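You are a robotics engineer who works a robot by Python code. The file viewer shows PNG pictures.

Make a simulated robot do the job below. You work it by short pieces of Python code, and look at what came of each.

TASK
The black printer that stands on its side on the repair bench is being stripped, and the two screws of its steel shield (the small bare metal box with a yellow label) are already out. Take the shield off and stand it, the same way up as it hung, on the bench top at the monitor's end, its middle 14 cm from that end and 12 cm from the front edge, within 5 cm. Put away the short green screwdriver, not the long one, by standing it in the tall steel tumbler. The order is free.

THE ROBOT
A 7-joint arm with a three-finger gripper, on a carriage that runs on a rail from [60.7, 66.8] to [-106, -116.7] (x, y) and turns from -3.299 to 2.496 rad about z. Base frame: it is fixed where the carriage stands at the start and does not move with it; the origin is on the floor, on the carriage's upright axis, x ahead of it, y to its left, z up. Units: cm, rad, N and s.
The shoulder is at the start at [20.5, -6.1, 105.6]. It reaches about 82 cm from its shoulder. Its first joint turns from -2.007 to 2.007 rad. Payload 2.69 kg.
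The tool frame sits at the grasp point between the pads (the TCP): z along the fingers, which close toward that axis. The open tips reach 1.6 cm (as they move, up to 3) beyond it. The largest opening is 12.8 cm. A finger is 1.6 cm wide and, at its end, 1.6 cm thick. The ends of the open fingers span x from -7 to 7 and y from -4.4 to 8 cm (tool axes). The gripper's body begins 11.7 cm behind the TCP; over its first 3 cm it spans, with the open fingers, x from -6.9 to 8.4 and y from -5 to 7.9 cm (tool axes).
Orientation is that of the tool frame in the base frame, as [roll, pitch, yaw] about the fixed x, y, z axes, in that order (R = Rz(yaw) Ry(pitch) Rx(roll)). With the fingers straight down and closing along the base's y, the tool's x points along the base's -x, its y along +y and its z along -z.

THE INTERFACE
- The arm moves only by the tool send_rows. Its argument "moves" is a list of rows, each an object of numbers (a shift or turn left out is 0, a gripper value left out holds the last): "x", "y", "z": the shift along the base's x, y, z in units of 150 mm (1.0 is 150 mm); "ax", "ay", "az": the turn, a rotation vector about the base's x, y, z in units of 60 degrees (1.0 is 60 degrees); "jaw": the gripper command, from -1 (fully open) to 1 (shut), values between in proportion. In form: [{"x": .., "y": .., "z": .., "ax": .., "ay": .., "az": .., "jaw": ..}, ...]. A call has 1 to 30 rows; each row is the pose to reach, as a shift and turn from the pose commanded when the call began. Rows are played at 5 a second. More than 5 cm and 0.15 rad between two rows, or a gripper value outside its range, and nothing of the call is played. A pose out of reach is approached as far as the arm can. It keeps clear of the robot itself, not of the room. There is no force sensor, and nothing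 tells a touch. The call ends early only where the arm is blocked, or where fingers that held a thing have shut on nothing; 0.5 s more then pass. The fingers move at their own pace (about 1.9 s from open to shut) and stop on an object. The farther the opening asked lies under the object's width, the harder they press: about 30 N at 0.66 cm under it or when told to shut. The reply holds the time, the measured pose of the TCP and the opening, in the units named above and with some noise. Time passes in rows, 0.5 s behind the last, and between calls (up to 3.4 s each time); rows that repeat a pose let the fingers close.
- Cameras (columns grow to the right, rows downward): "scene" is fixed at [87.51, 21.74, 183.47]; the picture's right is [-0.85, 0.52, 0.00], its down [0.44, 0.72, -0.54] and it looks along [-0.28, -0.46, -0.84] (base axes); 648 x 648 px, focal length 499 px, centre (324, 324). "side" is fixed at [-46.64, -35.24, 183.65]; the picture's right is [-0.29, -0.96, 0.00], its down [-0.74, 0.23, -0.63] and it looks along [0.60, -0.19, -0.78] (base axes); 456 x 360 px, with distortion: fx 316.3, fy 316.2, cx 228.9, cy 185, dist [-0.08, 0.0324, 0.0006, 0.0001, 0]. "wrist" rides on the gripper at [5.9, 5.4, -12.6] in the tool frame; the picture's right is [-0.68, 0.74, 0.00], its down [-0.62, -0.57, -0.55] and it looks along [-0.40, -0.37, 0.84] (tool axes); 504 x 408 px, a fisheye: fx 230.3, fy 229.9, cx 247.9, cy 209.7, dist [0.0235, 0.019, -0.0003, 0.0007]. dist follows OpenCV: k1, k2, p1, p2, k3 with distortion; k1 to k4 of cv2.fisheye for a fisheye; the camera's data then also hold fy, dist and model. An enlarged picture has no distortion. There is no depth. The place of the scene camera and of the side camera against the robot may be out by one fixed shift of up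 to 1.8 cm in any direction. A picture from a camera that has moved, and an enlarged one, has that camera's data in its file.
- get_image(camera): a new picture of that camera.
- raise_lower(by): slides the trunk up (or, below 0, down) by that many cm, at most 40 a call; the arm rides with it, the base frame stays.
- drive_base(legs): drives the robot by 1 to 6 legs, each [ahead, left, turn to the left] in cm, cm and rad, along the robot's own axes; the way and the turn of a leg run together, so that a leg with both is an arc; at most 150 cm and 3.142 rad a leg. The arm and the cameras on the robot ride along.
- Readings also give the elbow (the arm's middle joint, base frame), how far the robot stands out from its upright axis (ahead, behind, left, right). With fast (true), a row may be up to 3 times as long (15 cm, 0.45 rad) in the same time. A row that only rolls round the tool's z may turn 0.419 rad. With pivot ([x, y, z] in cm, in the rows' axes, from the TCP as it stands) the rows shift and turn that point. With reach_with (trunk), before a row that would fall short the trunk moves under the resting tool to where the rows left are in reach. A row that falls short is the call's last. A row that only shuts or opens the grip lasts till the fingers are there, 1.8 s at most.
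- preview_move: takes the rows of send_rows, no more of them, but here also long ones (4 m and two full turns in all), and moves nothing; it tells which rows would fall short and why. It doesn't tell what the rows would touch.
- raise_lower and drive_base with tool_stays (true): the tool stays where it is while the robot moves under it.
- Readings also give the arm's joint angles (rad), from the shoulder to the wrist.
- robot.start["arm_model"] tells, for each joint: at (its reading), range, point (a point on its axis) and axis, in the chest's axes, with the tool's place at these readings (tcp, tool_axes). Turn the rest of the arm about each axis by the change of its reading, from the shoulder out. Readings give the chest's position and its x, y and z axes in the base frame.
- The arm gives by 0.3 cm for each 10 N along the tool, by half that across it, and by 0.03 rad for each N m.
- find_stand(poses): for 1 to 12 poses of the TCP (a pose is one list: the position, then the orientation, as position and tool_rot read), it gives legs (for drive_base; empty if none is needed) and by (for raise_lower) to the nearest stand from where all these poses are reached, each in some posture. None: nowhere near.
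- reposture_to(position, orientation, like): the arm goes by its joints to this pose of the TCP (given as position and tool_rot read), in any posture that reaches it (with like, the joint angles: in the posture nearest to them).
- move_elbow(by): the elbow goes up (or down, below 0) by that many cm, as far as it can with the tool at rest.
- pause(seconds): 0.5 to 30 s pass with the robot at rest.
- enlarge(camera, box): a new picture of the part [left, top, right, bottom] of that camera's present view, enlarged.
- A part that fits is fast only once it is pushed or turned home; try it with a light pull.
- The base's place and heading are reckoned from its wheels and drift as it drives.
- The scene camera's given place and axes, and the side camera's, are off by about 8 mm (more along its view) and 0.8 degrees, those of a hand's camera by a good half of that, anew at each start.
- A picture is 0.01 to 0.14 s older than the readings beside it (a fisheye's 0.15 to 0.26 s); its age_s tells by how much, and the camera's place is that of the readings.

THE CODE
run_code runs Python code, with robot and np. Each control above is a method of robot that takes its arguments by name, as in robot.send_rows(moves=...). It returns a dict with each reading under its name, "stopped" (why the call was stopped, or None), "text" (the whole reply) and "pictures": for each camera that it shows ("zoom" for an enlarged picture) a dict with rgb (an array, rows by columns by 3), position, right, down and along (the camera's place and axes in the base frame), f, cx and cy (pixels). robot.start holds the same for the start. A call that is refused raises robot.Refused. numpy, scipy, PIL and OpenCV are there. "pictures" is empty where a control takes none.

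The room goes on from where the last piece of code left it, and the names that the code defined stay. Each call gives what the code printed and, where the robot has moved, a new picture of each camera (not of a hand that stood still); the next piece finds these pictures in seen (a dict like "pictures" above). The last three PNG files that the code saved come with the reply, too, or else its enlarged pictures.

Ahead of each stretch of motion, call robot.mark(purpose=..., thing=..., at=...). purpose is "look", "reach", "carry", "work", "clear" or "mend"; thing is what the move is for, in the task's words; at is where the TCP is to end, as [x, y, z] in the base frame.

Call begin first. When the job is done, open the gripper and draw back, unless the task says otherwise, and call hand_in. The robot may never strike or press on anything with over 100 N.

Request:
begin()

```text
The code runs in /workdir/runs/start0.
time_s: 0.0
position: [47.18, -7.91, 120.69]
tool_rot: [-3.141, 0.002, 3.141]
finger_gap: 12.81
joint angles: [0.396, -0.33, 0.133, 0.991, -1.155, 2.709, -1.222]
elbow: [27.93, -6.31, 135.33]
trunk travel left (down, up): [-69.3, 29.7]
robot x, y, heading: [-0.33, 0.03, -0.001]
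stands out: [83.8, 129.2, 90.6, 140.5]
chest position: [-0.08, 0.04, 107.55]
chest axes: [[1.0, 0.0, 0.0], [0.0, 1.0, 0.0], [0.0, 0.0, 1.0]]
at 0 s; pictures: scene, wrist, side
```

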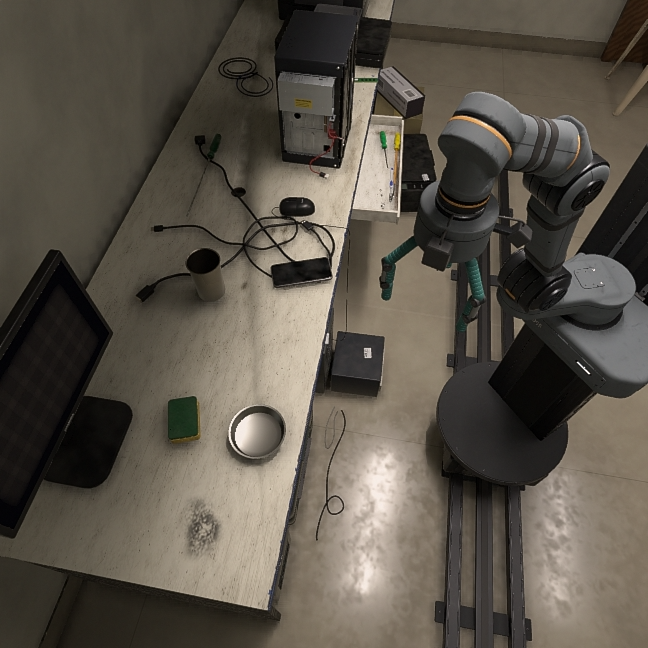

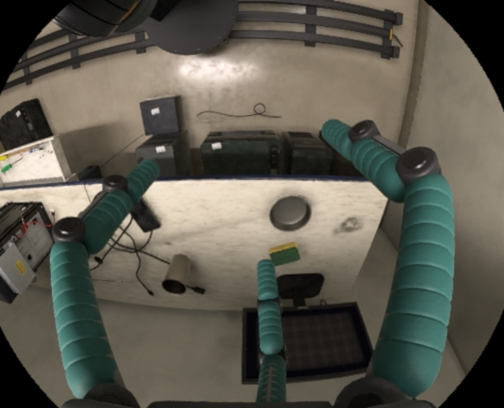

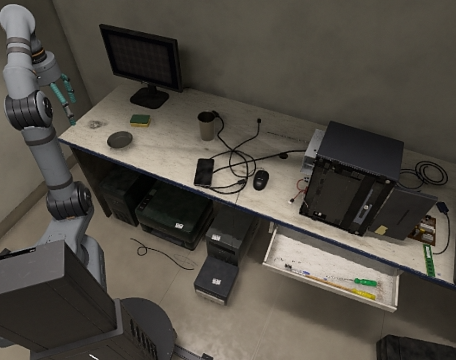

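```python
from PIL import Image
import json
print(robot.start.keys())
print(robot.start['text'])
print(robot.start['arm_model'])
for k,p in robot.start['pictures'].items():
    print(k,{a:b for a,b in p.items() if a!='rgb'})
z1=robot.enlarge(camera='scene',box=[260,50,380,190])
print(z1['text'], {a:b for a,b in z1['pictures']['zoom'].items() if a!='rgb'}, z1['pictures']['zoom']['rgb'].shape)
z2=robot.enlarge(camera='scene',box=[330,105,440,230])
z3=robot.enlarge(camera='side',box=[280,110,420,250])
```

```text
dict_keys(['stopped', 'text', 'time_s', 'position', 'tool_rot', 'finger_gap', 'joint angles', 'elbow', 'trunk travel left (down, up)', 'robot x, y, heading', 'stands out', 'chest position', 'chest axes', 'pictures', 'arm_model'])
time_s: 0.0
position: [47.18, -7.91, 120.69]
tool_rot: [-3.141, 0.002, 3.141]
finger_gap: 12.81
joint angles: [0.396, -0.33, 0.133, 0.991, -1.155, 2.709, -1.222]
elbow: [27.93, -6.31, 135.33]
trunk travel left (down, up): [-69.3, 29.7]
robot x, y, heading: [-0.33, 0.03, -0.001]
stands out: [83.8, 129.2, 90.6, 140.5]
chest position: [-0.08, 0.04, 107.55]
chest axes: [[1.0, 0.0, 0.0], [0.0, 1.0, 0.0], [0.0, 0.0, 1.0]]
{'at': [0.39654, -0.32987, 0.13352, 0.99152, -1.15558, 2.70823, -1.22138], 'range': [[-1.95477, 1.95477], [-2.35619, 2.35619], [-0.31416, 2.70526], [0.03491, 2.56563], [-2.86234, 2.86234], [-2.86234, 2.86234], [-3.00197, 3.00197]], 'point': [[6.0, 0.0, -10.0], [20.48, -6.06, -2.0], [20.48, -6.06, 0.0], [27.77, -6.55, 28.0], [32.97, -6.9, 34.38], [47.24, -7.85, 41.22], [47.25, -7.85, 34.22]], 'axis': [[0.0, 0.0, -1.0], [0.0, 0.0, -1.0], [0.0667, 0.9978, 0.0], [0.0667, 0.9978, 0.0], [0.9002, -0.0602, 0.4313], [0.8145, 0.2957, -0.4991], [0.001, 0.0006, -1.0]], 'slides': [False, False, False, False, False, False, False], 'tcp': [47.27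, -7.84, 13.22], 'tool_axes': [[-1.0, 0.0013, -0.001], [0.0013, 1.0, 0.0006], [0.001, 0.0006, -1.0]]}
scene {'position': array([ 87.51,  21.74, 183.47]), 'right': array([-0.8524,  0.5229,  0.    ]), 'down': array([ 0.4395,  0.7166, -0.5416]), 'along': array([-0.2832, -0.4617, -0.8406]), 'f': 499.4, 'cx': 324.0, 'cy': 324.0, 'age_s': 0.049}
wrist {'position': array([ 41.33,  -2.28, 133.49]), 'right': array([0.6772, 0.7359, 0.0025]), 'down': array([ 0.6137, -0.5667,  0.5498]), 'along': array([ 0.4059, -0.3707, -0.8353]), 'f': 230.3, 'cx': 247.9, 'cy': 209.7, 'fy': 229.9, 'dist': array([ 0.0235,  0.019 , -0.0003,  0.0007]), 'model': 'fisheye', 'age_s': 0.244}
side {'position': array([-46.64, -35.24, 183.65]), 'right': array([-0.2947, -0.9556,  0.    ]), 'down': array([-0.7424,  0.2289, -0.6297]), 'along': array([ 0.6017, -0.1855, -0.7769]), 'f': 316.3, 'cx': 228.9, 'cy': 185.0, 'fy': 316.2, 'dist': array([-0.08  ,  0.0324,  0.0006,  0.0001,  0.    ]), 'model': 'radial', 'age_s': 0.018}
4.63 times; it has an f, cx and cy of its own {'position': array([ 87.51,  21.74, 183.47]), 'right': array([-0.8524,  0.5229,  0.    ]), 'down': array([ 0.4395,  0.7166, -0.5416]), 'along': array([-0.2832, -0.4617, -0.8406]), 'f': 2311.6, 'cx': 342.5, 'cy': 1268.2, 'age_s': 0.049} (648, 648, 3)
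at 0 s; pictures: 002_zoom.png, 003_zoom.png, 004_zoom.png
```

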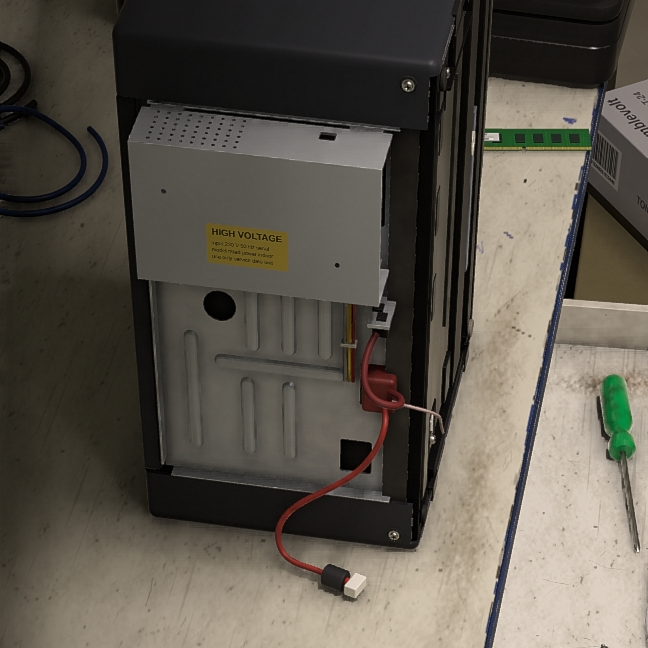

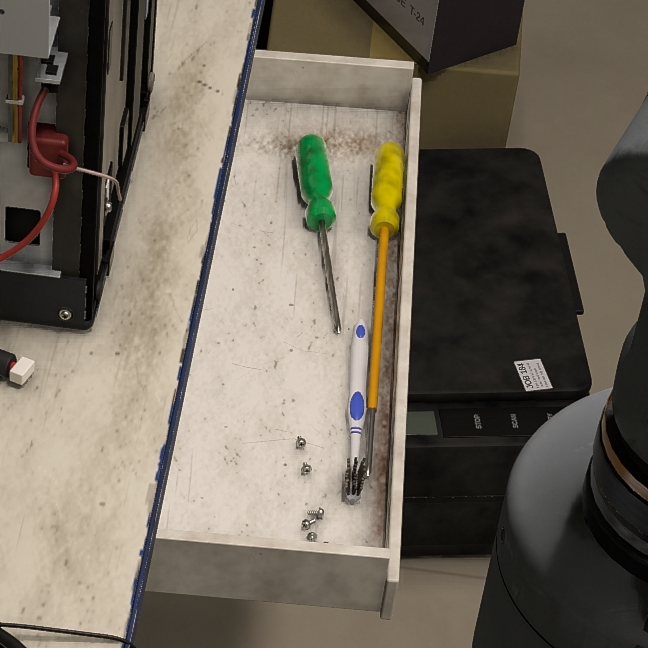

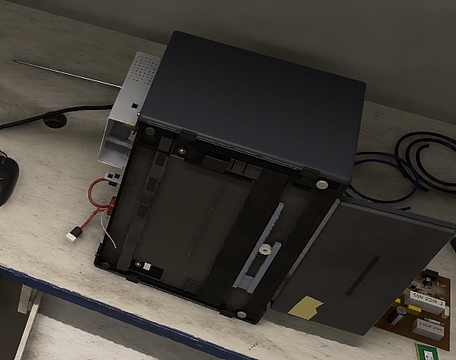

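```python
Z={}
Z['s_pr']=z1['pictures']['zoom'];Z['s_dr']=z2['pictures']['zoom'];Z['d_pr']=z3['pictures']['zoom']
def zoom(name,cam,box):
    r=robot.enlarge(camera=cam,box=box); Z[name]=r['pictures']['zoom']; print(name,r['text'],Z[name]['rgb'].shape); return Z[name]
zoom('s_long','scene',[160,120,270,230])
zoom('d_sh','side',[285,120,345,180])
zoom('s_sh','scene',[272,60,348,136])
```

```text
s_long 5.89 times; it has an f, cx and cy of its own (648, 648, 3)
d_sh 5.90 times; it has an f, cx and cy of its own (360, 456, 3)
s_sh 8.53 times; it has an f, cx and cy of its own (648, 648, 3)
at 0 s; pictures: 005_zoom.png, 006_zoom.png, 007_zoom.png
```

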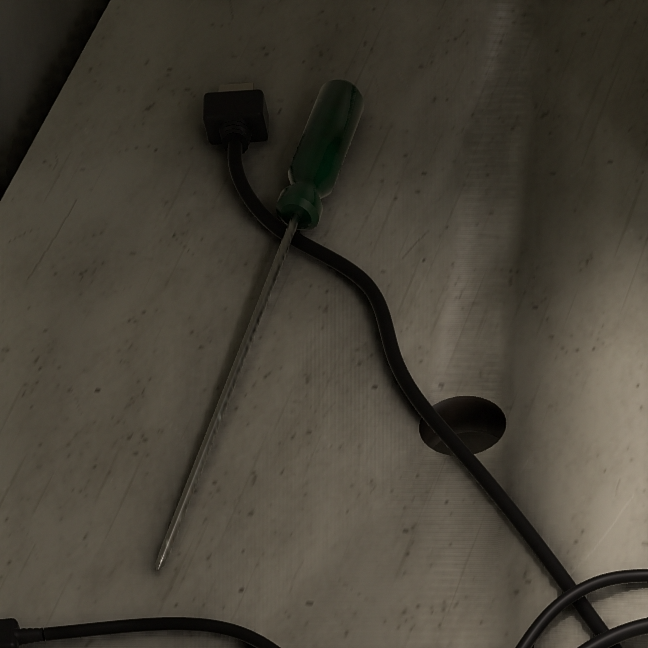

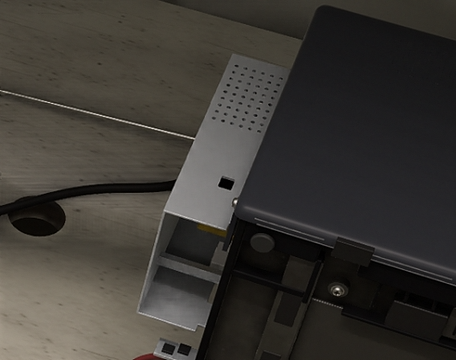

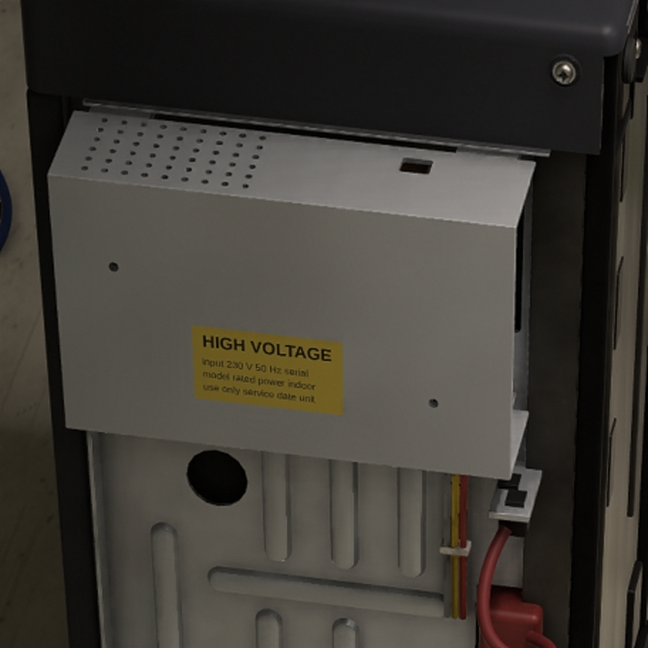

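```python
zoom('d_dr','side',[320,255,400,318])
zoom('d_tu','side',[176,100,240,150])
zoom('s_tu','scene',[165,232,245,312])
```

```text
d_dr 5.39 times; it has an f, cx and cy of its own (360, 456, 3)
d_tu 7.07 times; it has an f, cx and cy of its own (360, 456, 3)
s_tu 8.10 times; it has an f, cx and cy of its own (648, 648, 3)
at 0 s; pictures: 008_zoom.png, 009_zoom.png, 010_zoom.png
```

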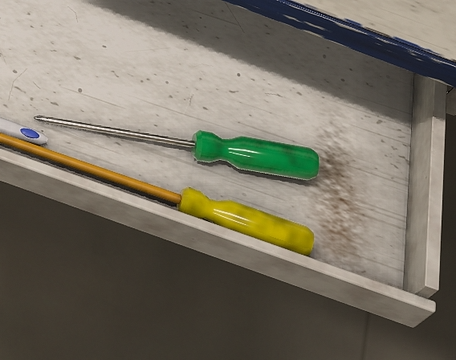

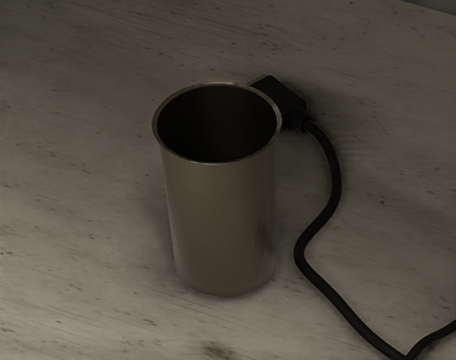

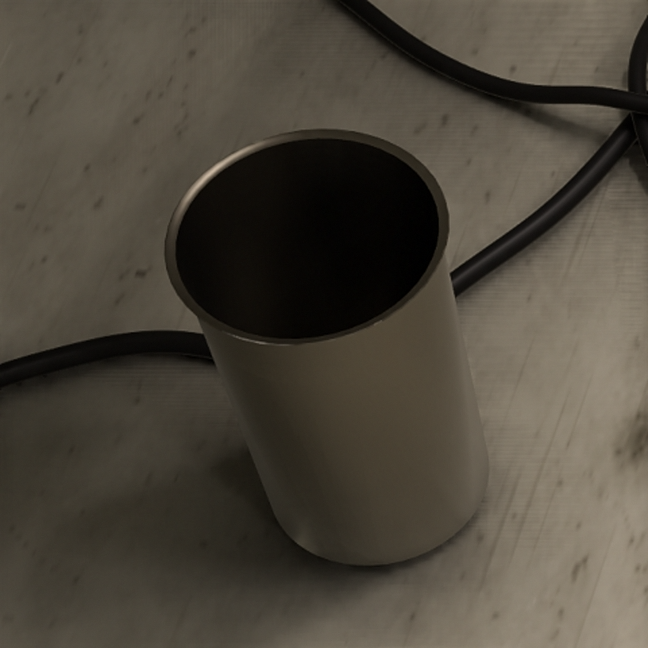

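```python
import cv2
from scipy.spatial.transform import Rotation as Rot
np.set_printoptions(precision=2,suppress=True)
S=robot.start['pictures']
def ray(p,uv):
    u,v=uv
    fx=p['f'];fy=p.get('fy',fx)
    K=np.array([[fx,0,p['cx']],[0,fy,p['cy']],[0,0,1.]])
    if p.get('model')=='fisheye':
        x,y=cv2.fisheye.undistortPoints(np.array([[[u,v]]],float),K,np.array(p['dist'],float))[0,0]
    elif p.get('model')=='radial':
        x,y=cv2.undistortPoints(np.array([[[u,v]]],float),K,np.array(p['dist'],float))[0,0]
    else:
        x,y=(u-p['cx'])/fx,(v-p['cy'])/fy
    d=x*np.array(p['right'])+y*np.array(p['down'])+np.array(p['along'])
    return np.array(p['position'],float),d/np.linalg.norm(d)
def proj(p,X):
    X=np.atleast_2d(np.array(X,float))-p['position']
    c=np.stack([X@p['right'],X@p['down'],X@p['along']],1)
    fx=p['f'];fy=p.get('fy',fx)
    K=np.array([[fx,0,p['cx']],[0,fy,p['cy']],[0,0,1.]])
    if p.get('model')=='fisheye':
        r=np.hypot(c[:,0],c[:,1]);th=np.arctan2(r,c[:,2]);k=p['dist']
        td=th*(1+k[0]*th**2+k[1]*th**4+k[2]*th**6+k[3]*th**8)
        return np.stack([fx*td*c[:,0]/r+p['cx'],fy*td*c[:,1]/r+p['cy']],1)
    d=np.array(p['dist'],float) if p.get('model')=='radial' else np.zeros(5)
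    return cv2.projectPoints(c,np.zeros(3),np.zeros(3),K,d)[0][:,0]
def tri(*obs):
    A=np.zeros((3,3));b=np.zeros(3);R=[]
    for p,uv in obs:
        o,d=ray(p,uv);M=np.eye(3)-np.outer(d,d);A+=M;b+=M@o;R.append((o,M))
    X=np.linalg.solve(A,b)
    return X,np.array([np.linalg.norm(M@(X-o)) for o,M in R])
def onz(p,uv,z):
    o,d=ray(p,uv);return o+d*(z-o[2])/d[2]
print('shield top outer back',tri((Z['s_sh'],(48,175)),(Z['d_sh'],(232,54))))
print('shield top outer front',tri((Z['s_sh'],(516,228)),(Z['d_sh'],(164,211))))
print('shield bot outer front',tri((Z['s_sh'],(511,479)),(Z['d_sh'],(137,312))))
print('sd tip',tri((Z['s_dr'],(338,332)),(Z['d_dr'],(34,118))))
print('sd neck',tri((Z['s_dr'],(322,224)),(Z['d_dr'],(195,145))))
print('sd end',tri((Z['s_dr'],(311,137)),(Z['d_dr'],(319,165))))
print('tumbler top',tri((Z['s_tu'],(307,236)),(Z['d_tu'],(217,122))))
print('long tip',tri((Z['s_long'],(158,571)),(Z['d_pr'],(13,61))))
print('grommet',tri((Z['s_long'],(462,425)),(Z['d_sh'],(37,216))))
print('conn',tri((Z['s_pr'],(355,585)),(Z['d_pr'],(70,238))))
print('bench corner',tri((S['scene'],(272,611)),(S['side'],(58,139)),(S['wrist'],(389,181))))
print('dish',tri((S['scene'],(257,431)),(S['side'],(120,139)),(S['wrist'],(291,213))))
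zoom('s_end','scene',[130,470,310,648])
zoom('d_end','side',[50,80,150,160])
zoom('w_end','wrist',[260,150,410,300])
```

```text
shield top outer back (array([ 30.96, -93.84, 105.34]), array([0.53, 0.53]))
shield top outer front (array([ 19.71, -83.76, 105.21]), array([0.59, 0.59]))
shield bot outer front (array([ 19.68, -83.77,  96.32]), array([0.65, 0.65]))
sd tip (array([ -8.71, -89.39,  60.97]), array([1.07, 1.07]))
sd neck (array([-14.27, -99.5 ,  61.2 ]), array([0.88, 0.88]))
sd end (array([ -18.47, -106.94,   62.15]), array([0.96, 0.96]))
tumbler top (array([ 71.06, -60.85,  88.24]), array([0.87, 0.87]))
long tip (array([ 65.91, -90.8 ,  74.98]), array([0.81, 0.81]))
grommet (array([ 48.  , -92.46,  74.78]), array([0.85, 0.85]))
conn (array([ 21.07, -83.68,  75.23]), array([0.96, 0.96]))
bench corner (array([92.52, 12.59, 75.02]), array([0.81, 1.24, 0.65]))
dish (array([ 78.63, -18.65,  78.19]), array([1.34, 0.9 , 0.86]))
s_end 3.60 times; it has an f, cx and cy of its own (648, 648, 3)
d_end 4.32 times; it has an f, cx and cy of its own (360, 456, 3)
w_end 2.65 times; it has an f, cx and cy of its own (504, 504, 3)
at 0 s; pictures: 011_zoom.png, 012_zoom.png, 013_zoom.png
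```

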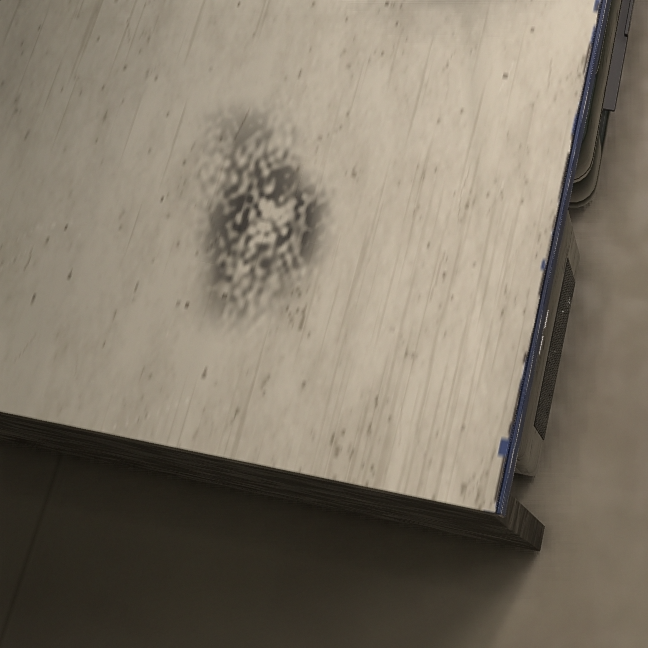

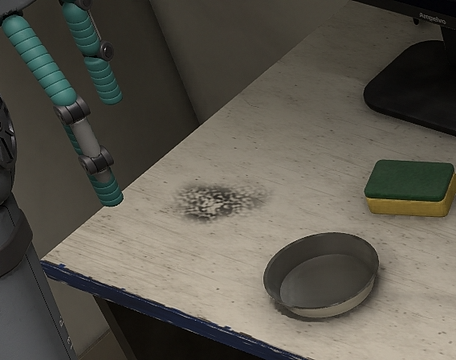

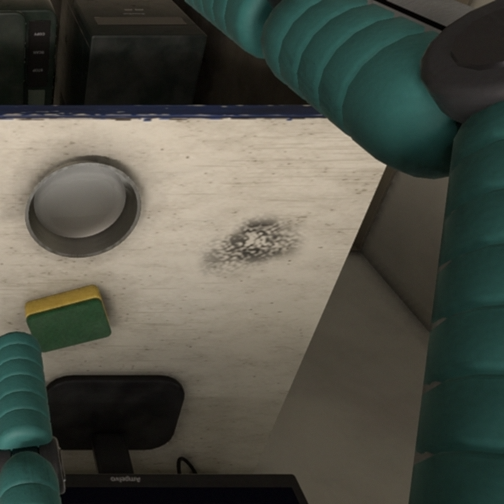

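```python
U=np.array([166.7,183.5,0]);U/=np.linalg.norm(U);V=np.array([U[1],-U[0],0]);W=np.array([0,0,1.])
def B(X): X=np.array(X,float); return np.stack([X@U,X@V,X@W],-1)
def F(u,v,z): return u*U+v*V+z*W
for n,X in dict(a=[30.96,-93.84,105.34],b=[19.71,-83.76,105.21],tip=[-8.71,-89.39,60.97],end=[-18.47,-106.94,62.15],tum=[71.06,-60.85,88.24],corner=[92.52,12.59,75.02],dish=[78.63,-18.65,78.19],tcp=[47.18,-7.91,120.69]).items(): print(n,B(X))
zoom('s_gr','scene',[365,200,505,340])
zoom('d_gr','side',[10,40,110,135])
zoom('w_pr','wrist',[0,190,100,310])
```

```text
a [-48.64  86.02 105.34]
b [-48.74  70.91 105.21]
tip [-72.02  53.66  60.97]
end [-91.57  58.24  62.15]
tum [ 2.74 93.51 88.24]
corner [71.53 60.02 75.02]
dish [39.07 70.74 78.19]
tcp [ 25.87  40.24 120.69]
s_gr 4.63 times; it has an f, cx and cy of its own (648, 648, 3)
d_gr 3.56 times; it has an f, cx and cy of its own (360, 456, 3)
w_pr 2.03 times; it has an f, cx and cy of its own (504, 504, 3)
at 0 s; pictures: 014_zoom.png, 015_zoom.png, 016_zoom.png
```

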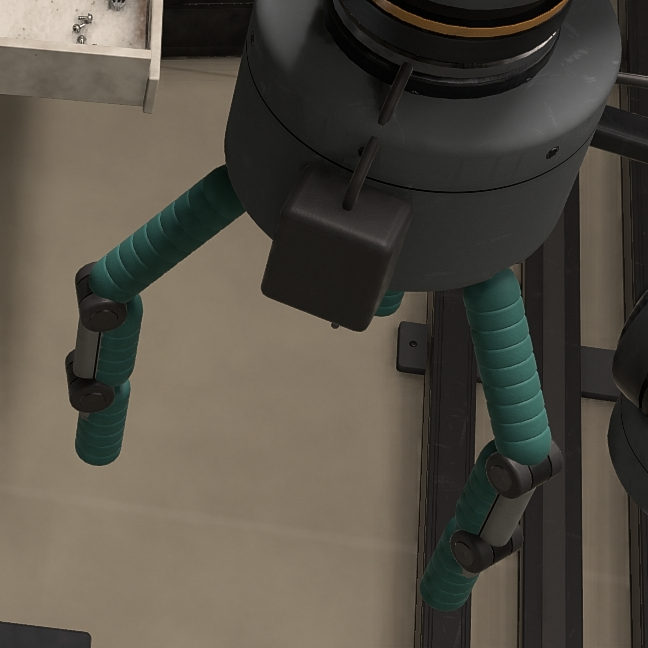

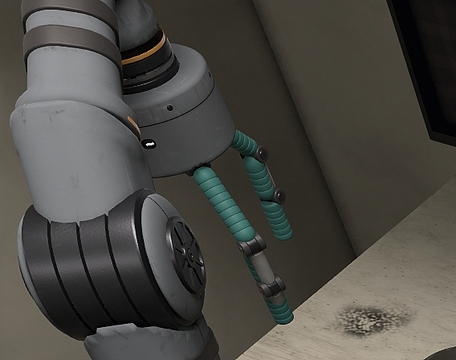

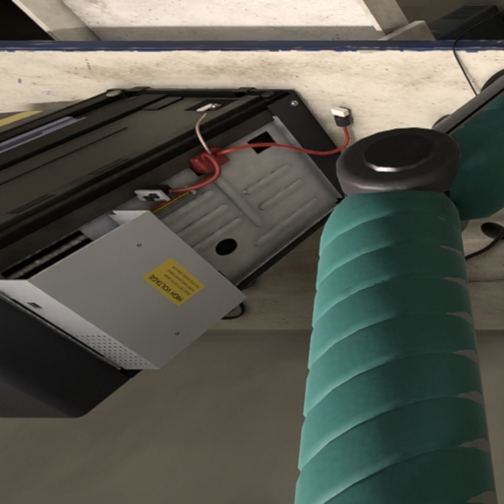

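```python
zoom('s_sp','scene',[160,370,300,480])
zoom('w_mid','wrist',[100,180,220,305])
zoom('s_mid','scene',[120,170,345,320])
```

```text
s_sp 4.63 times; it has an f, cx and cy of its own (648, 648, 3)
w_mid 3.31 times; it has an f, cx and cy of its own (504, 504, 3)
s_mid 2.88 times; it has an f, cx and cy of its own (648, 648, 3)
at 0 s; pictures: 017_zoom.png, 018_zoom.png, 019_zoom.png
```

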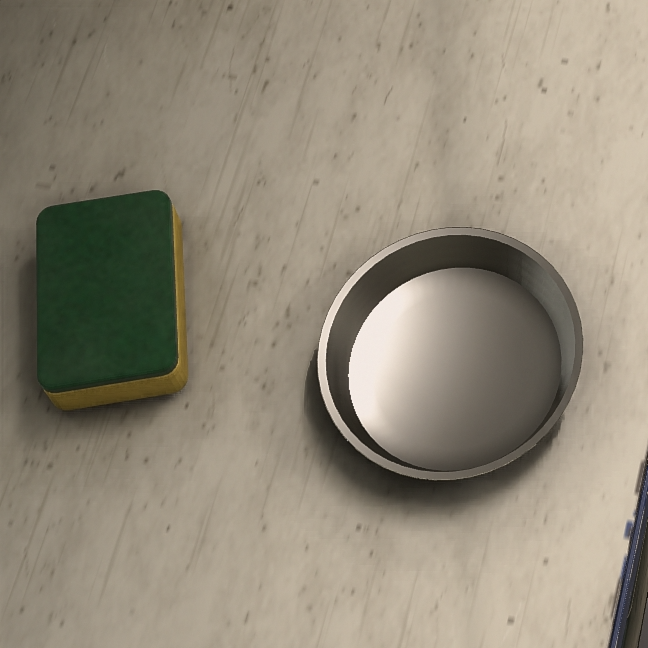

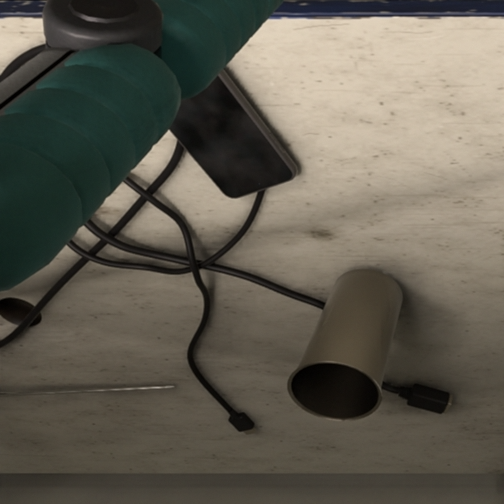

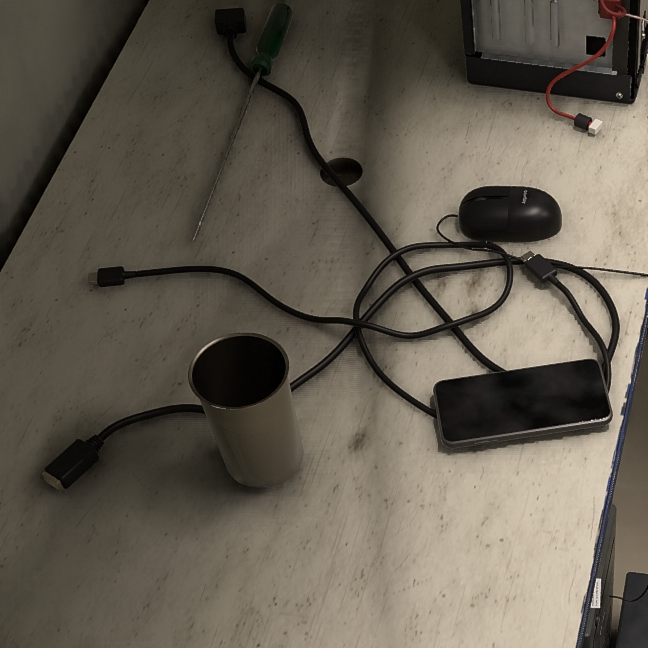

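```python
zoom('d_mid','side',[180,100,300,200])
zoom('w_dr','wrist',[0,125,80,195])
p=zoom('d_sh2','side',[295,148,327,178])
def save(name,rgb,scale=1,gamma=1.0,crop=None):
    a=np.asarray(rgb).astype(float)/255
    if crop: a=a[crop[1]:crop[3],crop[0]:crop[2]]
    a=(np.clip(a,0,1)**gamma*255).astype(np.uint8)
    if scale!=1: a=cv2.resize(a,None,fx=scale,fy=scale,interpolation=cv2.INTER_CUBIC)
    Image.fromarray(a).save(name)
save('a.png',Z['d_mid']['rgb'],2,0.8)
save('b.png',Z['w_dr']['rgb'],1,1)
save('c.png',p['rgb'],2,0.6)
```

```text
d_mid 3.56 times; it has an f, cx and cy of its own (360, 456, 3)
w_dr 2.45 times; it has an f, cx and cy of its own (504, 504, 3)
d_sh2 11.87 times; it has an f, cx and cy of its own (360, 456, 3)
at 0 s; pictures: a.png, b.png, c.png
```

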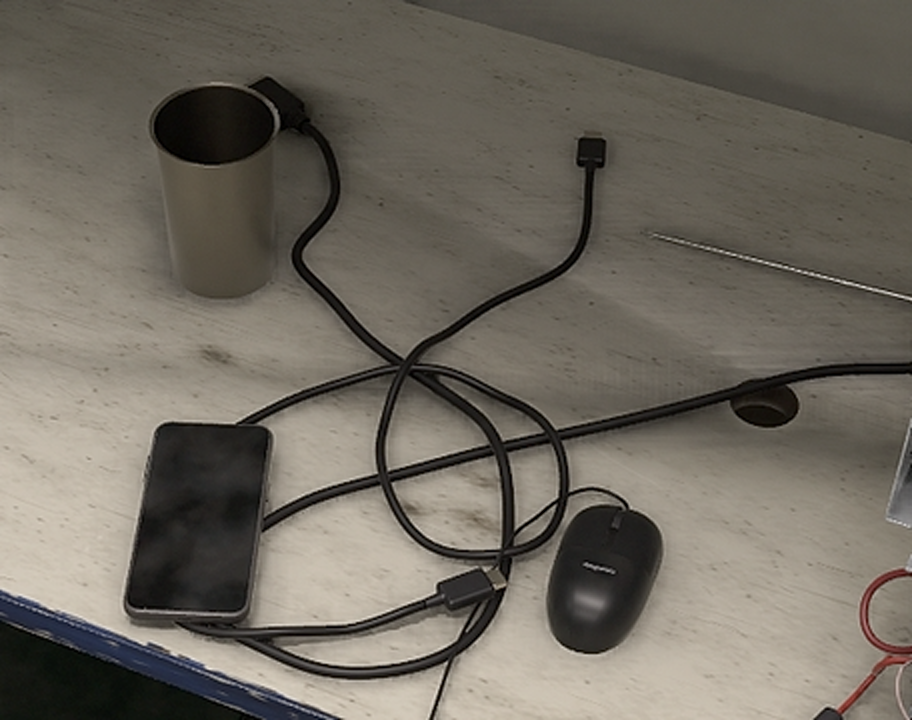

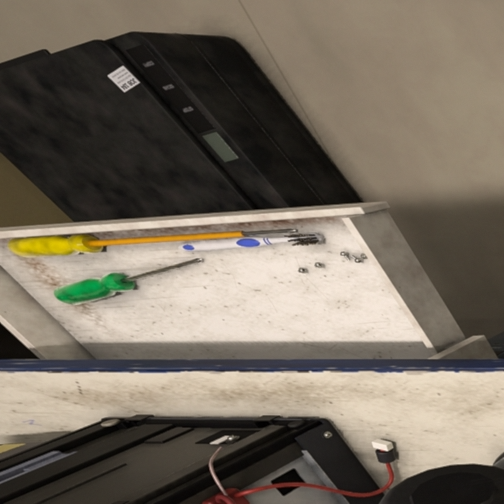

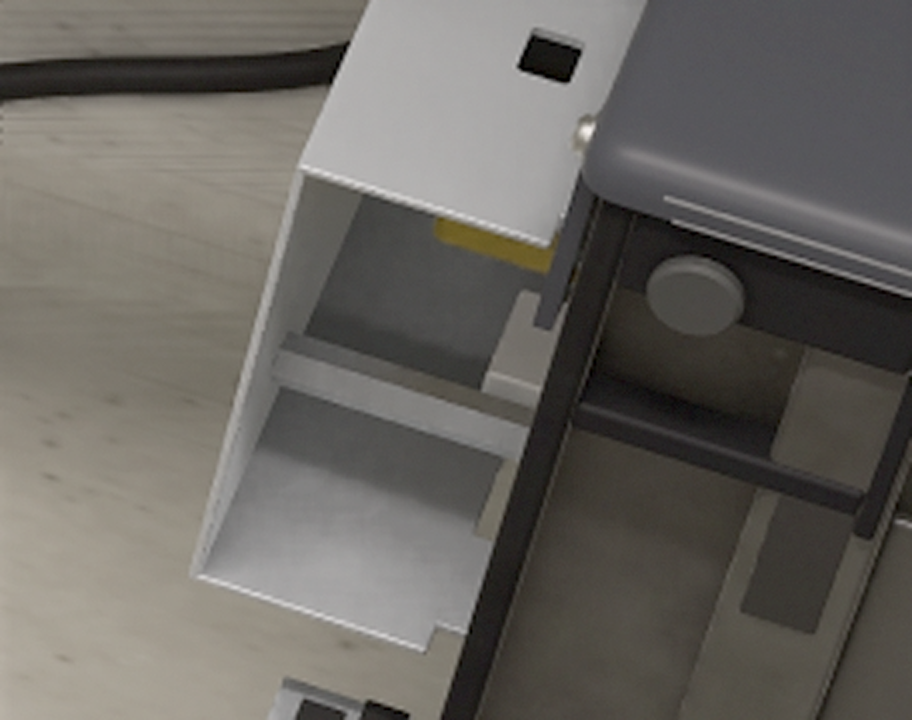

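```python
from scipy.optimize import least_squares
OBS={
'sh_tb':[('s_sh',(48,175)),('d_sh',(232,54)),('w_pr',(159,369))],
'sh_tf':[('s_sh',(516,228)),('d_sh2',(151,83)),('w_pr',(27,280))],
'sh_bf':[('s_sh',(511,479)),('d_sh2',(96,288)),('w_pr',(149,210))],
'sh_bb':[('s_sh',(66,427)),('w_pr',(246,297))],
'hole_f':[('s_sh',(433,403)),('w_pr',(139,245))],
'hole_b':[('s_sh',(113,266)),('w_pr',(177,333))],
'sq':[('s_sh',(416,166)),('d_sh2',(275.5,28)),('w_pr',(35,306))],
'sh_tf_in':[('s_sh',(535,161)),('d_sh2',(275,122))],
'sh_bf_in':[('s_sh',(525,426)),('d_sh2',(212,325))],
'tum':[('s_tu',(307,236)),('d_tu',(217,122)),('w_mid',(335,390))],
'ltip':[('s_long',(158,571)),('d_mid',(324,117)),('w_mid',(175,386))],
'grom':[('s_long',(462,425)),('d_mid',(382.5,201.5)),('w_mid',(18,311))],
'spot':[('s_mid',(359,441)),('d_mid',(107,177)),('w_mid',(321,234))],
'plug':[('s_mid',(110,275)),('d_mid',(296,74.5)),('w_mid',(242,422))],
'dish':[('s_sp',(450,353)),('d_end',(321,276)),('w_end',(83,206))],
'sponge':[('s_sp',(107,290)),('d_end',(410,180)),('w_end',(68,325))],
'sdtip':[('s_dr',(338,332)),('d_dr',(34,118)),('w_dr',(203,259))],
'sdneck':[('s_dr',(322,224)),('d_dr',(195,145)),('w_dr',(131,279))],
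'blue':[('s_dr',(361,331)),('d_dr',(30,133)),('w_dr',(188,247))],
'prscrew':[('s_pr',(394,535)),('w_pr',(294,103))],
'stain':[('s_end',(275,215)),('d_end',(212,207)),('w_end',(256,240))],
}
def corr(p,x):
    q=dict(p);R=Rot.from_rotvec(x[3:6]).as_matrix()
    q['position']=np.array(p['position'])+x[:3]
    for k in('right','down','along'): q[k]=R@np.array(p[k])
    return q
names=list(OBS)
X0=np.array([tri(*[(Z[k],uv) for k,uv in OBS[n]])[0] for n in names])
ci={'s':0,'d':1,'w':2}
# fingertip sphere centres (tool frame)
T0=np.array(robot.start['position']);R0=Rot.from_euler('xyz',robot.start['tool_rot']).as_matrix()
tipA=T0+R0@[0,7.2,0.8];tipB=T0+R0@[6.235,-3.6,0.8];tipC=T0+R0@[-6.235,-3.6,0.8]
for k in('s_gr','d_gr'): print(k,proj(Z[k],[tipA,tipB,tipC]))
print(proj(S['wrist'],[tipA,tipB,tipC]))
TIP=[('s_gr',(445,588),tipA),('s_gr',(98,442),tipC),('d_gr',(284,316),tipB),('d_gr',(283,231),tipC)]
def res(x):
    r=[];P=x[18:].reshape(-1,3)
    for n,X in zip(names,P):
        for k,uv in OBS[n]:
            c=ci[k[0]];q=corr(Z[k],x[6*c:6*c+6]);r+=list((proj(q,X)[0]-uv)/1.5)
    for k,uv,X in TIP:
        c=ci[k[0]];q=corr(Z[k],x[6*c:6*c+6]);r+=list((proj(q,X)[0]-uv)/(6 if c==0 else 2.5))
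    for c,(sp,sr) in enumerate([(1.2,0.01),(1.2,0.01),(0.35,0.006)]):
        r+=list(x[6*c:6*c+3]/sp)+list(x[6*c+3:6*c+6]/sr)
    d=dict(zip(names,P))
    r+=[(d['spot'][2]-d['stain'][2])/0.1,(d['grom'][2]-d['stain'][2])/0.15]
    return np.array(r)
sol=least_squares(res,np.r_[np.zeros(18),X0.ravel()],loss='soft_l1')
print(sol.cost, np.abs(sol.fun).max());CC=sol.x[:18].reshape(3,6);print(np.c_[CC[:,:3],np.degrees(CC[:,3:])])
PT=dict(zip(names,sol.x[18:].reshape(-1,3)))
for n in names: print(n,PT[n],B(PT[n]))
def C(k): return corr(Z[k],CC[ci[k[0]]])
```

```text
s_gr [[505.61 593.16]
 [439.13 296.21]
 [154.23 444.59]]
d_gr [[163.55 295.69]
 [291.24 316.26]
 [291.69 232.97]]
[[330.3  132.48]
 [144.23 173.32]
 [263.4  268.9 ]]
18.544469182593936 2.340601511253984
[[-0.32  1.23  0.48 -0.04  0.48 -0.56]
 [ 0.05  0.47 -0.5  -0.2  -0.09 -0.49]
 [ 0.11 -0.22 -0.11 -0.26  0.28  0.3 ]]
sh_tb [ 28.84 -92.73 106.53] [-49.25  83.7  106.53]
sh_tf [ 17.72 -82.57 106.51] [-49.2   68.64 106.51]
sh_bf [ 17.72 -82.56  97.69] [-49.2   68.63  97.69]
sh_bb [ 28.83 -92.82  97.65] [-49.32  83.75  97.65]
hole_f [ 19.7  -84.26 100.19] [-49.12  71.23 100.19]
hole_b [ 27.35 -91.55 103.6 ] [-49.37  81.8  103.6 ]
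sq [ 18.64 -87.   106.57] [-51.86  72.3  106.57]
sh_tf_in [ 15.26 -85.24 106.56] [-52.83  68.61 106.56]
sh_bf_in [ 15.43 -85.34  97.39] [-52.79  68.81  97.39]
tum [ 69.29 -60.78  88.67] [ 1.6  92.16 88.67]
ltip [ 63.78 -90.33  75.93] [-23.97 107.95  75.93]
grom [ 45.83 -91.62  76.08] [-37.    95.53  76.08]
spot [ 60.98 -57.92  76.19] [-1.87 84.08 76.19]
plug [ 72.85 -89.71  76.64] [-17.41 114.24  76.64]
dish [ 77.59 -18.76  78.03] [38.29 70.05 78.03]
sponge [ 90.23 -30.19  78.71] [38.33 87.09 78.71]
sdtip [-10.25 -87.49  63.44] [-71.65  51.25  63.44]
sdneck [-15.76 -97.3   63.74] [-82.62  53.76  63.74]
blue [-11.35 -86.39  63.92] [-71.57  49.69  63.92]
prscrew [ 14.57 -84.79  77.6 ] [-52.96  67.79  77.6 ]
stain [95.85 -6.88 76.17] [59.36 75.57 76.17]
at 0 s; pictures: none, as the robot has not moved
```

```python
zb=76.15
print('front/end edge scene',[B(onz(C('s_end'),uv,zb)) for uv in[(501,514),(0,412),(606,0)]])
print('side',[B(onz(C('d_end'),uv,zb)) for uv in[(41,261),(300,354),(322,30)]])
print('wrist',[B(onz(C('w_end'),uv,zb)) for uv in[(0,113),(300,112),(385,167),(275,430)]])
print('front near drawer',[B(onz(C('s_dr'),uv,zb)) for uv in[(262,0),(133,640)]])
print('drawer front top corner',*[ (B(a),e) for a,e in [tri((C('s_dr'),(422,79)),(C('d_dr'),(435,303)))]])
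print('yellow neck',*[ (B(a),e) for a,e in [tri((C('s_dr'),(384,229)),(C('d_dr'),(180,200)),(C('w_dr'),(88,243)))]])
print('yellow end',*[ (B(a),e) for a,e in [tri((C('s_dr'),(390,151)),(C('d_dr'),(314,243)),(C('w_dr'),(13,247)))]])
print('green end',*[ (B(a),e) for a,e in [tri((C('s_dr'),(311,144)),(C('d_dr'),(319,165)),(C('w_dr'),(60,295)))]])
print('printer top corners',*[ (B(a),e) for a,e in [tri((C('s_pr'),(436,68)),(C('d_pr'),(139,116))),tri((C('s_pr'),(114,28)),(C('d_pr'),(174,32)))]])
print('clip',*[ (B(a),e) for a,e in [tri((C('s_sh'),(490,513)),(C('d_sh'),(160,338)))]])
def onplane(p,uv,n,c):
    o,d=ray(p,uv);return o+d*(c-o@n)/(d@n)
print('post',[B(onplane(C('d_sh2'),np.array(uv)/2,V,71.2)) for uv in[(285,362),(525,432)]])
print('notch',[B(onz(C('d_sh2'),np.array(uv)/2,97.65)) for uv in[(424,650),(436,626),(467,632)]])
print('top inner',[B(onz(C('s_sh'),uv,106.52)) for uv in[(75,111),(535,161),(456,152),(250,130)]])
am=robot.start['arm_model']
print(robot.find_stand(poses=[list(F(-87,55,65))+[np.pi,0,0]])['text'])
```

```text
front/end edge scene [array([71.37, 59.55, 76.15]), array([71.49, 86.98, 76.15]), array([44.07, 59.66, 76.15])]
side [array([70.79, 59.76, 76.15]), array([34.55, 60.19, 76.15]), array([ 70.09, 111.18,  76.15])]
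wrist [array([29.07, 59.51, 76.15]), array([59.81, 59.37, 76.15]), array([70.93, 65.89, 76.15]), array([ 71.54, 111.34,  76.15])]
front near drawer [array([-89.67,  60.03,  76.15]), array([-27.94,  59.71,  76.15])]
drawer front top corner (array([-98.85,  48.33,  65.39]), array([0.21, 0.21]))
yellow neck (array([-82.31,  49.11,  64.42]), array([0.19, 0.14, 0.2 ]))
yellow end (array([-91.15,  49.6 ,  64.7 ]), array([0.32, 0.06, 0.29]))
green end (array([-90.65,  55.38,  64.84]), array([0.3 , 0.05, 0.28]))
printer top corners (array([-53.12,  66.25, 110.62]), array([0., 0.])) (array([-53.4 ,  85.1 , 110.63]), array([0.19, 0.19]))
clip (array([-50.9 ,  69.56,  95.13]), array([0.02, 0.02]))
post [array([-49.46,  71.2 , 100.06]), array([-53.14,  71.2 , 100.18])]
notch [array([-52.8 ,  68.69,  97.65]), array([-52.84,  69.24,  97.65]), array([-53.3 ,  69.32,  97.65])]
top inner [array([-52.96,  83.69, 106.52]), array([-52.95,  68.66, 106.52]), array([-52.98,  71.22, 106.52]), array([-52.96,  77.94, 106.52])]
legs: [[-50.2, -55.28, 0.0]]
by: 0.0
at 0 s; pictures: scene, wrist, side
```

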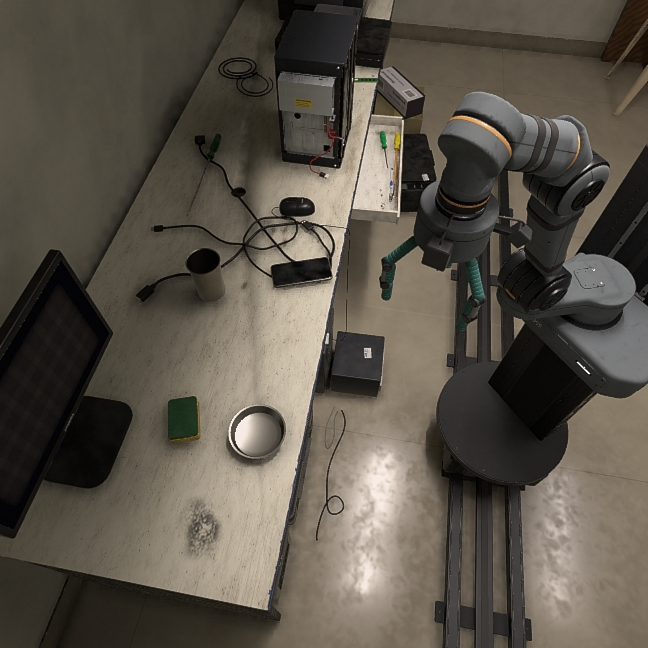

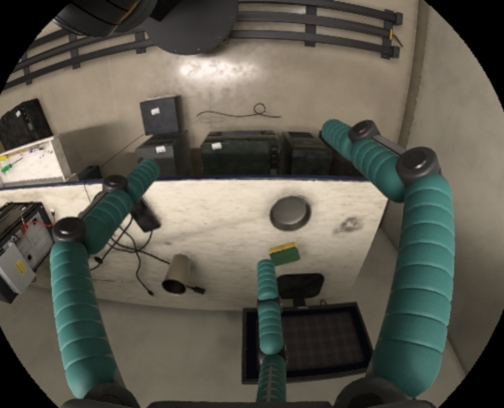

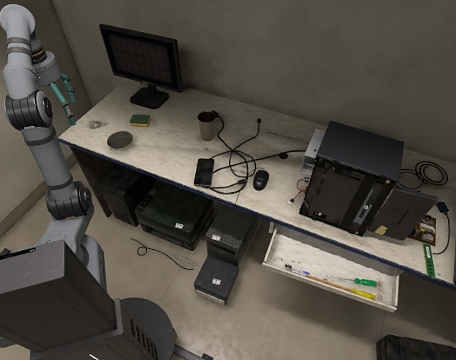

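```python
AT=np.array(am['at']);AP=np.array(am['point']);AX=np.array(am['axis']);AX/=np.linalg.norm(AX,axis=1)[:,None];RG=np.array(am['range'])
TC=np.array(am['tcp']);TA=np.array(am['tool_axes']).T
def fk(q):
    R=np.eye(3);t=np.zeros(3);ps=[];ax=[]
    for i in range(7):
        ps.append(R@AP[i]+t);ax.append(R@AX[i])
        Ri=Rot.from_rotvec(AX[i]*(q[i]-AT[i])).as_matrix()
        t=R@(AP[i]-Ri@AP[i])+t;R=R@Ri
    return R@TC+t,R@TA,np.array(ps),np.array(ax)
def ik(q,p,R,it=60):
    q=np.array(q,float)
    for _ in range(it):
        t,Rc,ps,ax=fk(q)
        e=np.r_[(p-t)/30,Rot.from_matrix(R@Rc.T).as_rotvec()]
        if np.linalg.norm(e)<1e-4:break
        J=np.r_[np.cross(ax,t-ps).T/30,ax.T]
        dq=J.T@np.linalg.solve(J@J.T+1e-4*np.eye(6),e)
        dq*=min(1,0.2/np.abs(dq).max())
        q=np.clip(q+dq,RG[:,0],RG[:,1])
    return q,np.linalg.norm(e)
def ori(z,y):
    z=np.array(z,float);z/=np.linalg.norm(z);y=np.array(y,float);y-=z*(y@z);y/=np.linalg.norm(y)
    return np.c_[np.cross(y,z),y,z]
def slerp(Ra,Rb,s): return Rot.from_rotvec(Rot.from_matrix(Rb@Ra.T).as_rotvec()*s).as_matrix()@Ra
def sim(q,chest,p1,R1,n=20,show=5,tag=''):
    p0,Ra,_,_=fk(q);p0=p0+chest;mx=0;em=0
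    for i in range(1,n+1):
        qn,e=ik(q,p0+(p1-p0)*i/n-chest,slerp(Ra,R1,i/n));mx=max(mx,np.abs(qn-q).max());q=qn;em=max(em,e)
        if i%show==0: print('  ',tag,i,q,'elbow',B(fk(q)[2][3]+chest))
    print(tag,'maxstep %.2f err %.4f'%(mx,em));return q
q0=np.array(robot.start['joint angles'])
d=F(0.978,-0.21,0);R1=ori(-W,np.cross(-W,-d))
for zc in(107.5,92):
    print('=== chest z',zc)
    ch=F(-95,0,zc)
    q=sim(q0,ch,F(-87.5,52,85),R1,show=20,tag='pre')
    q=sim(q,ch,F(-87.5,55.4,66),R1,show=20,tag='pick')
    q=sim(q,ch,F(-87.5,50,85),R1,show=20,tag='lift')
    R2=ori(V,-U)
    q=sim(q,ch,F(-75,52,110),ori(V-0.5*U,-U),tag='turn')
    ch=F(-30,0,zc)
    q=sim(q,ch,F(1.6,90,110),R2,show=10,tag='over')
    q=sim(q,ch,F(1.6,90,94),R2,show=20,tag='in')
    R3=ori(V-0.27*W,-U)
    q=sim(q,ch,F(1.6,76,98),R2,show=20,tag='back')
    q=sim(q,ch,F(-49,58,106),R3,show=10,tag='presh')
    q=sim(q,ch,F(-49,69,103),R3,show=20,tag='sh')
    ch=F(60,0,zc)
    q=sim(q,ch,F(57,64.5,82),R3,show=10,tag='place')
```

```text
=== chest z 107.5
   pre 20 [ 0.97 -0.45  0.52  2.04 -0.17  0.67 -1.74] elbow [-90.86  36.71 130.62]
pre maxstep 0.24 err 0.0001
   pick 20 [ 0.95 -0.4   1.15  1.77 -0.06  0.26 -1.66] elbow [-89.11  46.96 115.95]
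pick maxstep 0.03 err 0.0000
   lift 20 [ 0.98 -0.47  0.48  2.13 -0.16  0.61 -1.71] elbow [-90.9   35.62 131.37]
lift maxstep 0.03 err 0.0000
   turn 5 [ 0.71 -0.53  0.27  2.28 -0.89  0.74 -1.02] elbow [-84.81  29.42 134.29]
   turn 10 [ 0.51 -0.66  0.23  2.34 -1.37  1.13 -0.76] elbow [-79.85  26.06 134.69]
   turn 15 [ 0.37 -0.74  0.31  2.41 -1.73  1.53 -0.74] elbow [-74.61  24.47 133.83]
   turn 20 [ 0.31 -0.79  0.43  2.5  -2.1   1.94 -0.84] elbow [-70.18  24.07 132.09]
turn maxstep 0.16 err 0.0001
   over 10 [ 0.51 -0.57  0.64  1.99 -2.51  1.57 -0.92] elbow [ -8.21  33.6  128.54]
   over 20 [ 0.49 -0.26  1.05  1.05 -2.52  0.84 -0.91] elbow [ -9.09  42.91 118.78]
over maxstep 0.14 err 0.0001
   in 20 [ 0.49 -0.26  1.46  0.85 -2.72  1.02 -0.76] elbow [ -7.97  44.91 107.11]
in maxstep 0.03 err 0.0000
   back 20 [ 0.66 -0.68  1.06  1.72 -2.81  1.56 -0.72] elbow [ -6.36  39.56 118.52]
back maxstep 0.07 err 0.0000
   presh 10 [ 1.95 -1.76  0.75  2.01 -2.86  1.31 -0.58] elbow [-29.28  28.96 126.02]
   presh 20 [ 1.95 -1.34  0.34  2.5  -2.86  1.14 -0.24] elbow [-39.07  22.75 133.36]
presh maxstep 0.21 err 0.5332
   sh 20 [ 1.95 -1.4   0.66  1.97 -2.86  0.86 -0.12] elbow [-37.    29.86 128.1 ]
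sh maxstep 0.03 err 0.5810
   place 10 [ 1.95 -1.57  0.94  2.02 -2.86  1.3  -0.24] elbow [ 58.    33.65 121.53]
   place 20 [ 1.95 -1.67  1.25  2.01 -2.86  1.72 -0.48] elbow [ 61.65  35.45 113.11]
place maxstep 0.04 err 0.4141
=== chest z 92
   pre 20 [ 0.97 -0.45  0.24  1.74 -0.39  1.37 -1.96] elbow [-92.36  29.74 119.06]
pre maxstep 0.15 err 0.0001
   pick 20 [ 0.99 -0.45  0.69  1.89 -0.17  0.65 -1.75] elbow [-90.59  40.3  111.84]
pick maxstep 0.04 err 0.0000
   lift 20 [ 0.98 -0.47  0.18  1.83 -0.38  1.34 -1.93] elbow [-92.7   27.99 119.66]
lift maxstep 0.04 err 0.0000
   turn 5 [ 0.73 -0.56  0.01  1.87 -0.84  1.44 -1.67] elbow [-88.83  23.39 120.68]
   turn 10 [ 0.5  -0.64 -0.05  1.94 -1.32  1.64 -1.55] elbow [-85.71  21.03 120.86]
   turn 15 [ 0.33 -0.69 -0.06  2.07 -1.76  1.84 -1.55] elbow [-83.15  19.74 120.88]
   turn 20 [ 0.25 -0.7  -0.06  2.25 -2.19  2.   -1.6 ] elbow [-81.84  19.05 120.87]
turn maxstep 0.10 err 0.0000
   over 10 [ 0.52 -0.58  0.32  1.75 -2.21  1.3  -1.37] elbow [-13.66  28.36 118.16]
   over 20 [ 0.37 -0.11  0.91  0.68 -1.74  0.55 -1.68] elbow [ -9.06  41.21 106.86]
over maxstep 0.20 err 0.0001
   in 20 [ 0.69 -0.52  1.12  0.93 -2.41  0.84 -1.03] elbow [-10.45  43.16 101.45]
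in maxstep 0.08 err 0.0000
   back 20 [ 0.92 -1.01  0.73  1.57 -2.46  1.23 -1.02] elbow [-12.84  34.67 111.02]
back maxstep 0.05 err 0.0000
   presh 10 [ 1.49 -1.26  0.15  2.21 -2.64  0.93 -0.74] elbow [-32.85  22.78 119.86]
   presh 20 [ 1.95 -0.84 -0.11  2.16 -0.97 -0.47 -2.07] elbow [-40.83  10.22 120.94]
presh maxstep 2.39 err 0.6706
   sh 20 [ 1.75 -0.69  0.2   1.92 -0.75 -0.47 -2.28] elbow [-42.14  21.37 119.48]
sh maxstep 0.02 err 0.0000
   place 10 [ 1.52 -0.63  0.26  2.41  0.05 -0.98 -2.78] elbow [ 51.21  26.08 118.89]
   place 20 [ 1.5  -0.93  0.65  2.57  0.67 -1.65 -2.63] elbow [ 56.68  35.65 112.79]
place maxstep 0.12 err 0.0010
at 0 s; pictures: none, as the robot has not moved
```

```python
sc=corr(S['scene'],CC[0]);sd=corr(S['side'],CC[1])
for z in(0,15,25):
    print(z,'floor printer',B(onz(sc,(436,180),z)),'box',B(onz(sc,(384,337),z)),'toner',B(onz(sc,(424,97),z)),'disc',B(onz(sc,(436,412),z)),B(onz(sc,(568,435),z)))
zoom('d_dr2','side',[250,205,410,325])
save('a.png',Z['d_dr2']['rgb'],2,0.8)
```

```text
0 floor printer [-145.26   25.74    0.  ] box [-40.61  42.3    0.  ] toner [-220.73   37.41    0.  ] disc [-9.69 18.19  0.  ] [ -9.28 -32.47   0.  ]
15 floor printer [-127.25   27.64   15.  ] box [-31.13  42.86  15.  ] toner [-196.57   38.36   15.  ] disc [-2.73 20.71 15.  ] [ -2.36 -25.82  15.  ]
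25 floor printer [-115.24   28.91   25.  ] box [-24.81  43.23  25.  ] toner [-180.46   39.     25.  ] disc [ 1.9  22.39 25.  ] [  2.26 -21.38  25.  ]
d_dr2 2.74 times; it has an f, cx and cy of its own (360, 456, 3)
at 0 s; pictures: a.png
```

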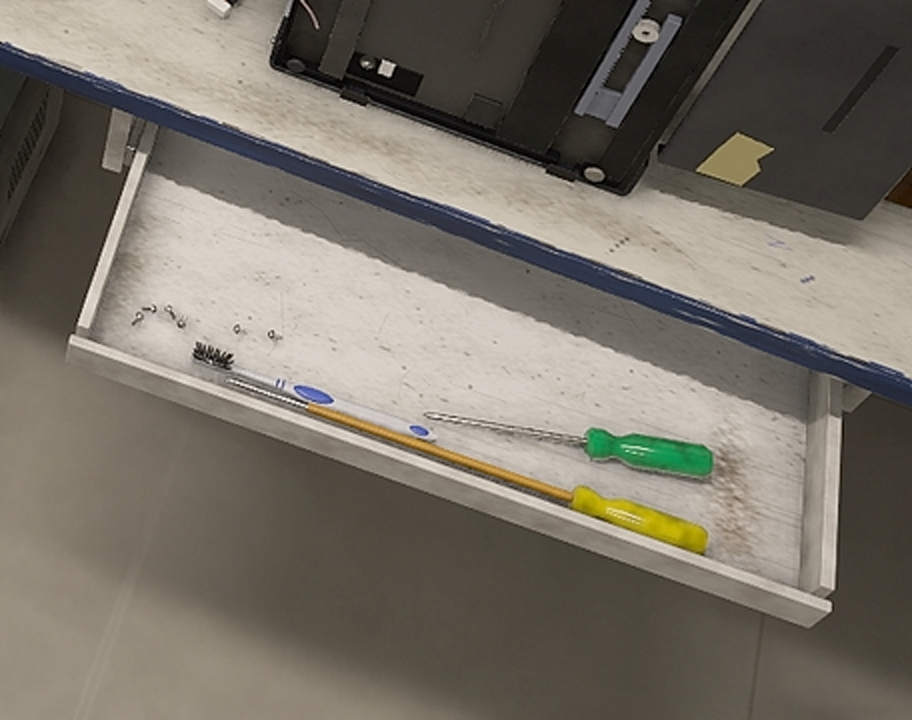

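```python
ST={}
def upd(r):
    ST['r']=r;ST['p']=np.array(r['position']);ST['R']=Rot.from_euler('xyz',r['tool_rot']).as_matrix();ST['q']=np.array(r['joint angles'])
    print('t',r['time_s'],'stopped',r['stopped'],'TCP(b)',B(ST['p']),'gap',r['finger_gap'],'q',ST['q'],'chest(b)',B(r['chest position']),'base',r['robot x, y, heading'],'elbow(b)',B(r['elbow']))
    print('  tool x,y,z (b):',B(ST['R'].T).round(3).tolist())
    return r
def drive_to(u):
    x,y,h=ST['r']['robot x, y, heading'];du=u-(np.array([x,y,0])@U);w=du*U
    a=w[0]*np.cos(h)+w[1]*np.sin(h);l=-w[0]*np.sin(h)+w[1]*np.cos(h)
    return upd(robot.drive_base(legs=[[float(a),float(l),0.0]]))
upd(robot.start)
robot.mark(purpose='reach',thing='short green screwdriver',at=[float(a) for a in F(-87.5,55.4,66)])
r=drive_to(-92)
print(r['text'])
```

```text
t 0.0 stopped None TCP(b) [ 25.87  40.24 120.69] gap 12.81 q [ 0.4  -0.33  0.13  0.99 -1.16  2.71 -1.22] chest(b) [ -0.02  -0.09 107.55] base [-0.33, 0.03, -0.001] elbow(b) [ 14.11  24.92 135.33]
  tool x,y,z (b): [[-0.672, -0.741, -0.002], [0.741, -0.672, -0.001], [0.001, 0.002, -1.0]]
t 4.9 stopped None TCP(b) [-66.18  40.29 120.82] gap 12.81 q [ 0.4  -0.33  0.13  0.99 -1.16  2.71 -1.22] chest(b) [-91.88  -0.04 107.57] base [-61.8, -67.8, -0.004] elbow(b) [-78.33  24.88 135.61]
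  tool x,y,z (b): [[-0.668, -0.745, -0.002], [0.745, -0.668, 0.001], [0.002, 0.001, -1.0]]
time_s: 4.9
position: [-14.68, -76.08, 120.82]
tool_rot: [3.141, 0.002, 3.135]
finger_gap: 12.81
joint angles: [0.396, -0.33, 0.133, 0.991, -1.155, 2.709, -1.222]
elbow: [-34.25, -74.71, 135.61]
trunk travel left (down, up): [-69.3, 29.7]
robot x, y, heading: [-61.8, -67.8, -0.004]
stands out: [144.8, 67.0, 159.4, 72.7]
chest position: [-61.81, -67.98, 107.57]
chest axes: [[1.0, -0.0059, -0.0001], [0.0059, 1.0, -0.0005], [0.0002, 0.0005, 1.0]]
at 5 s; pictures: scene, wrist, side
```

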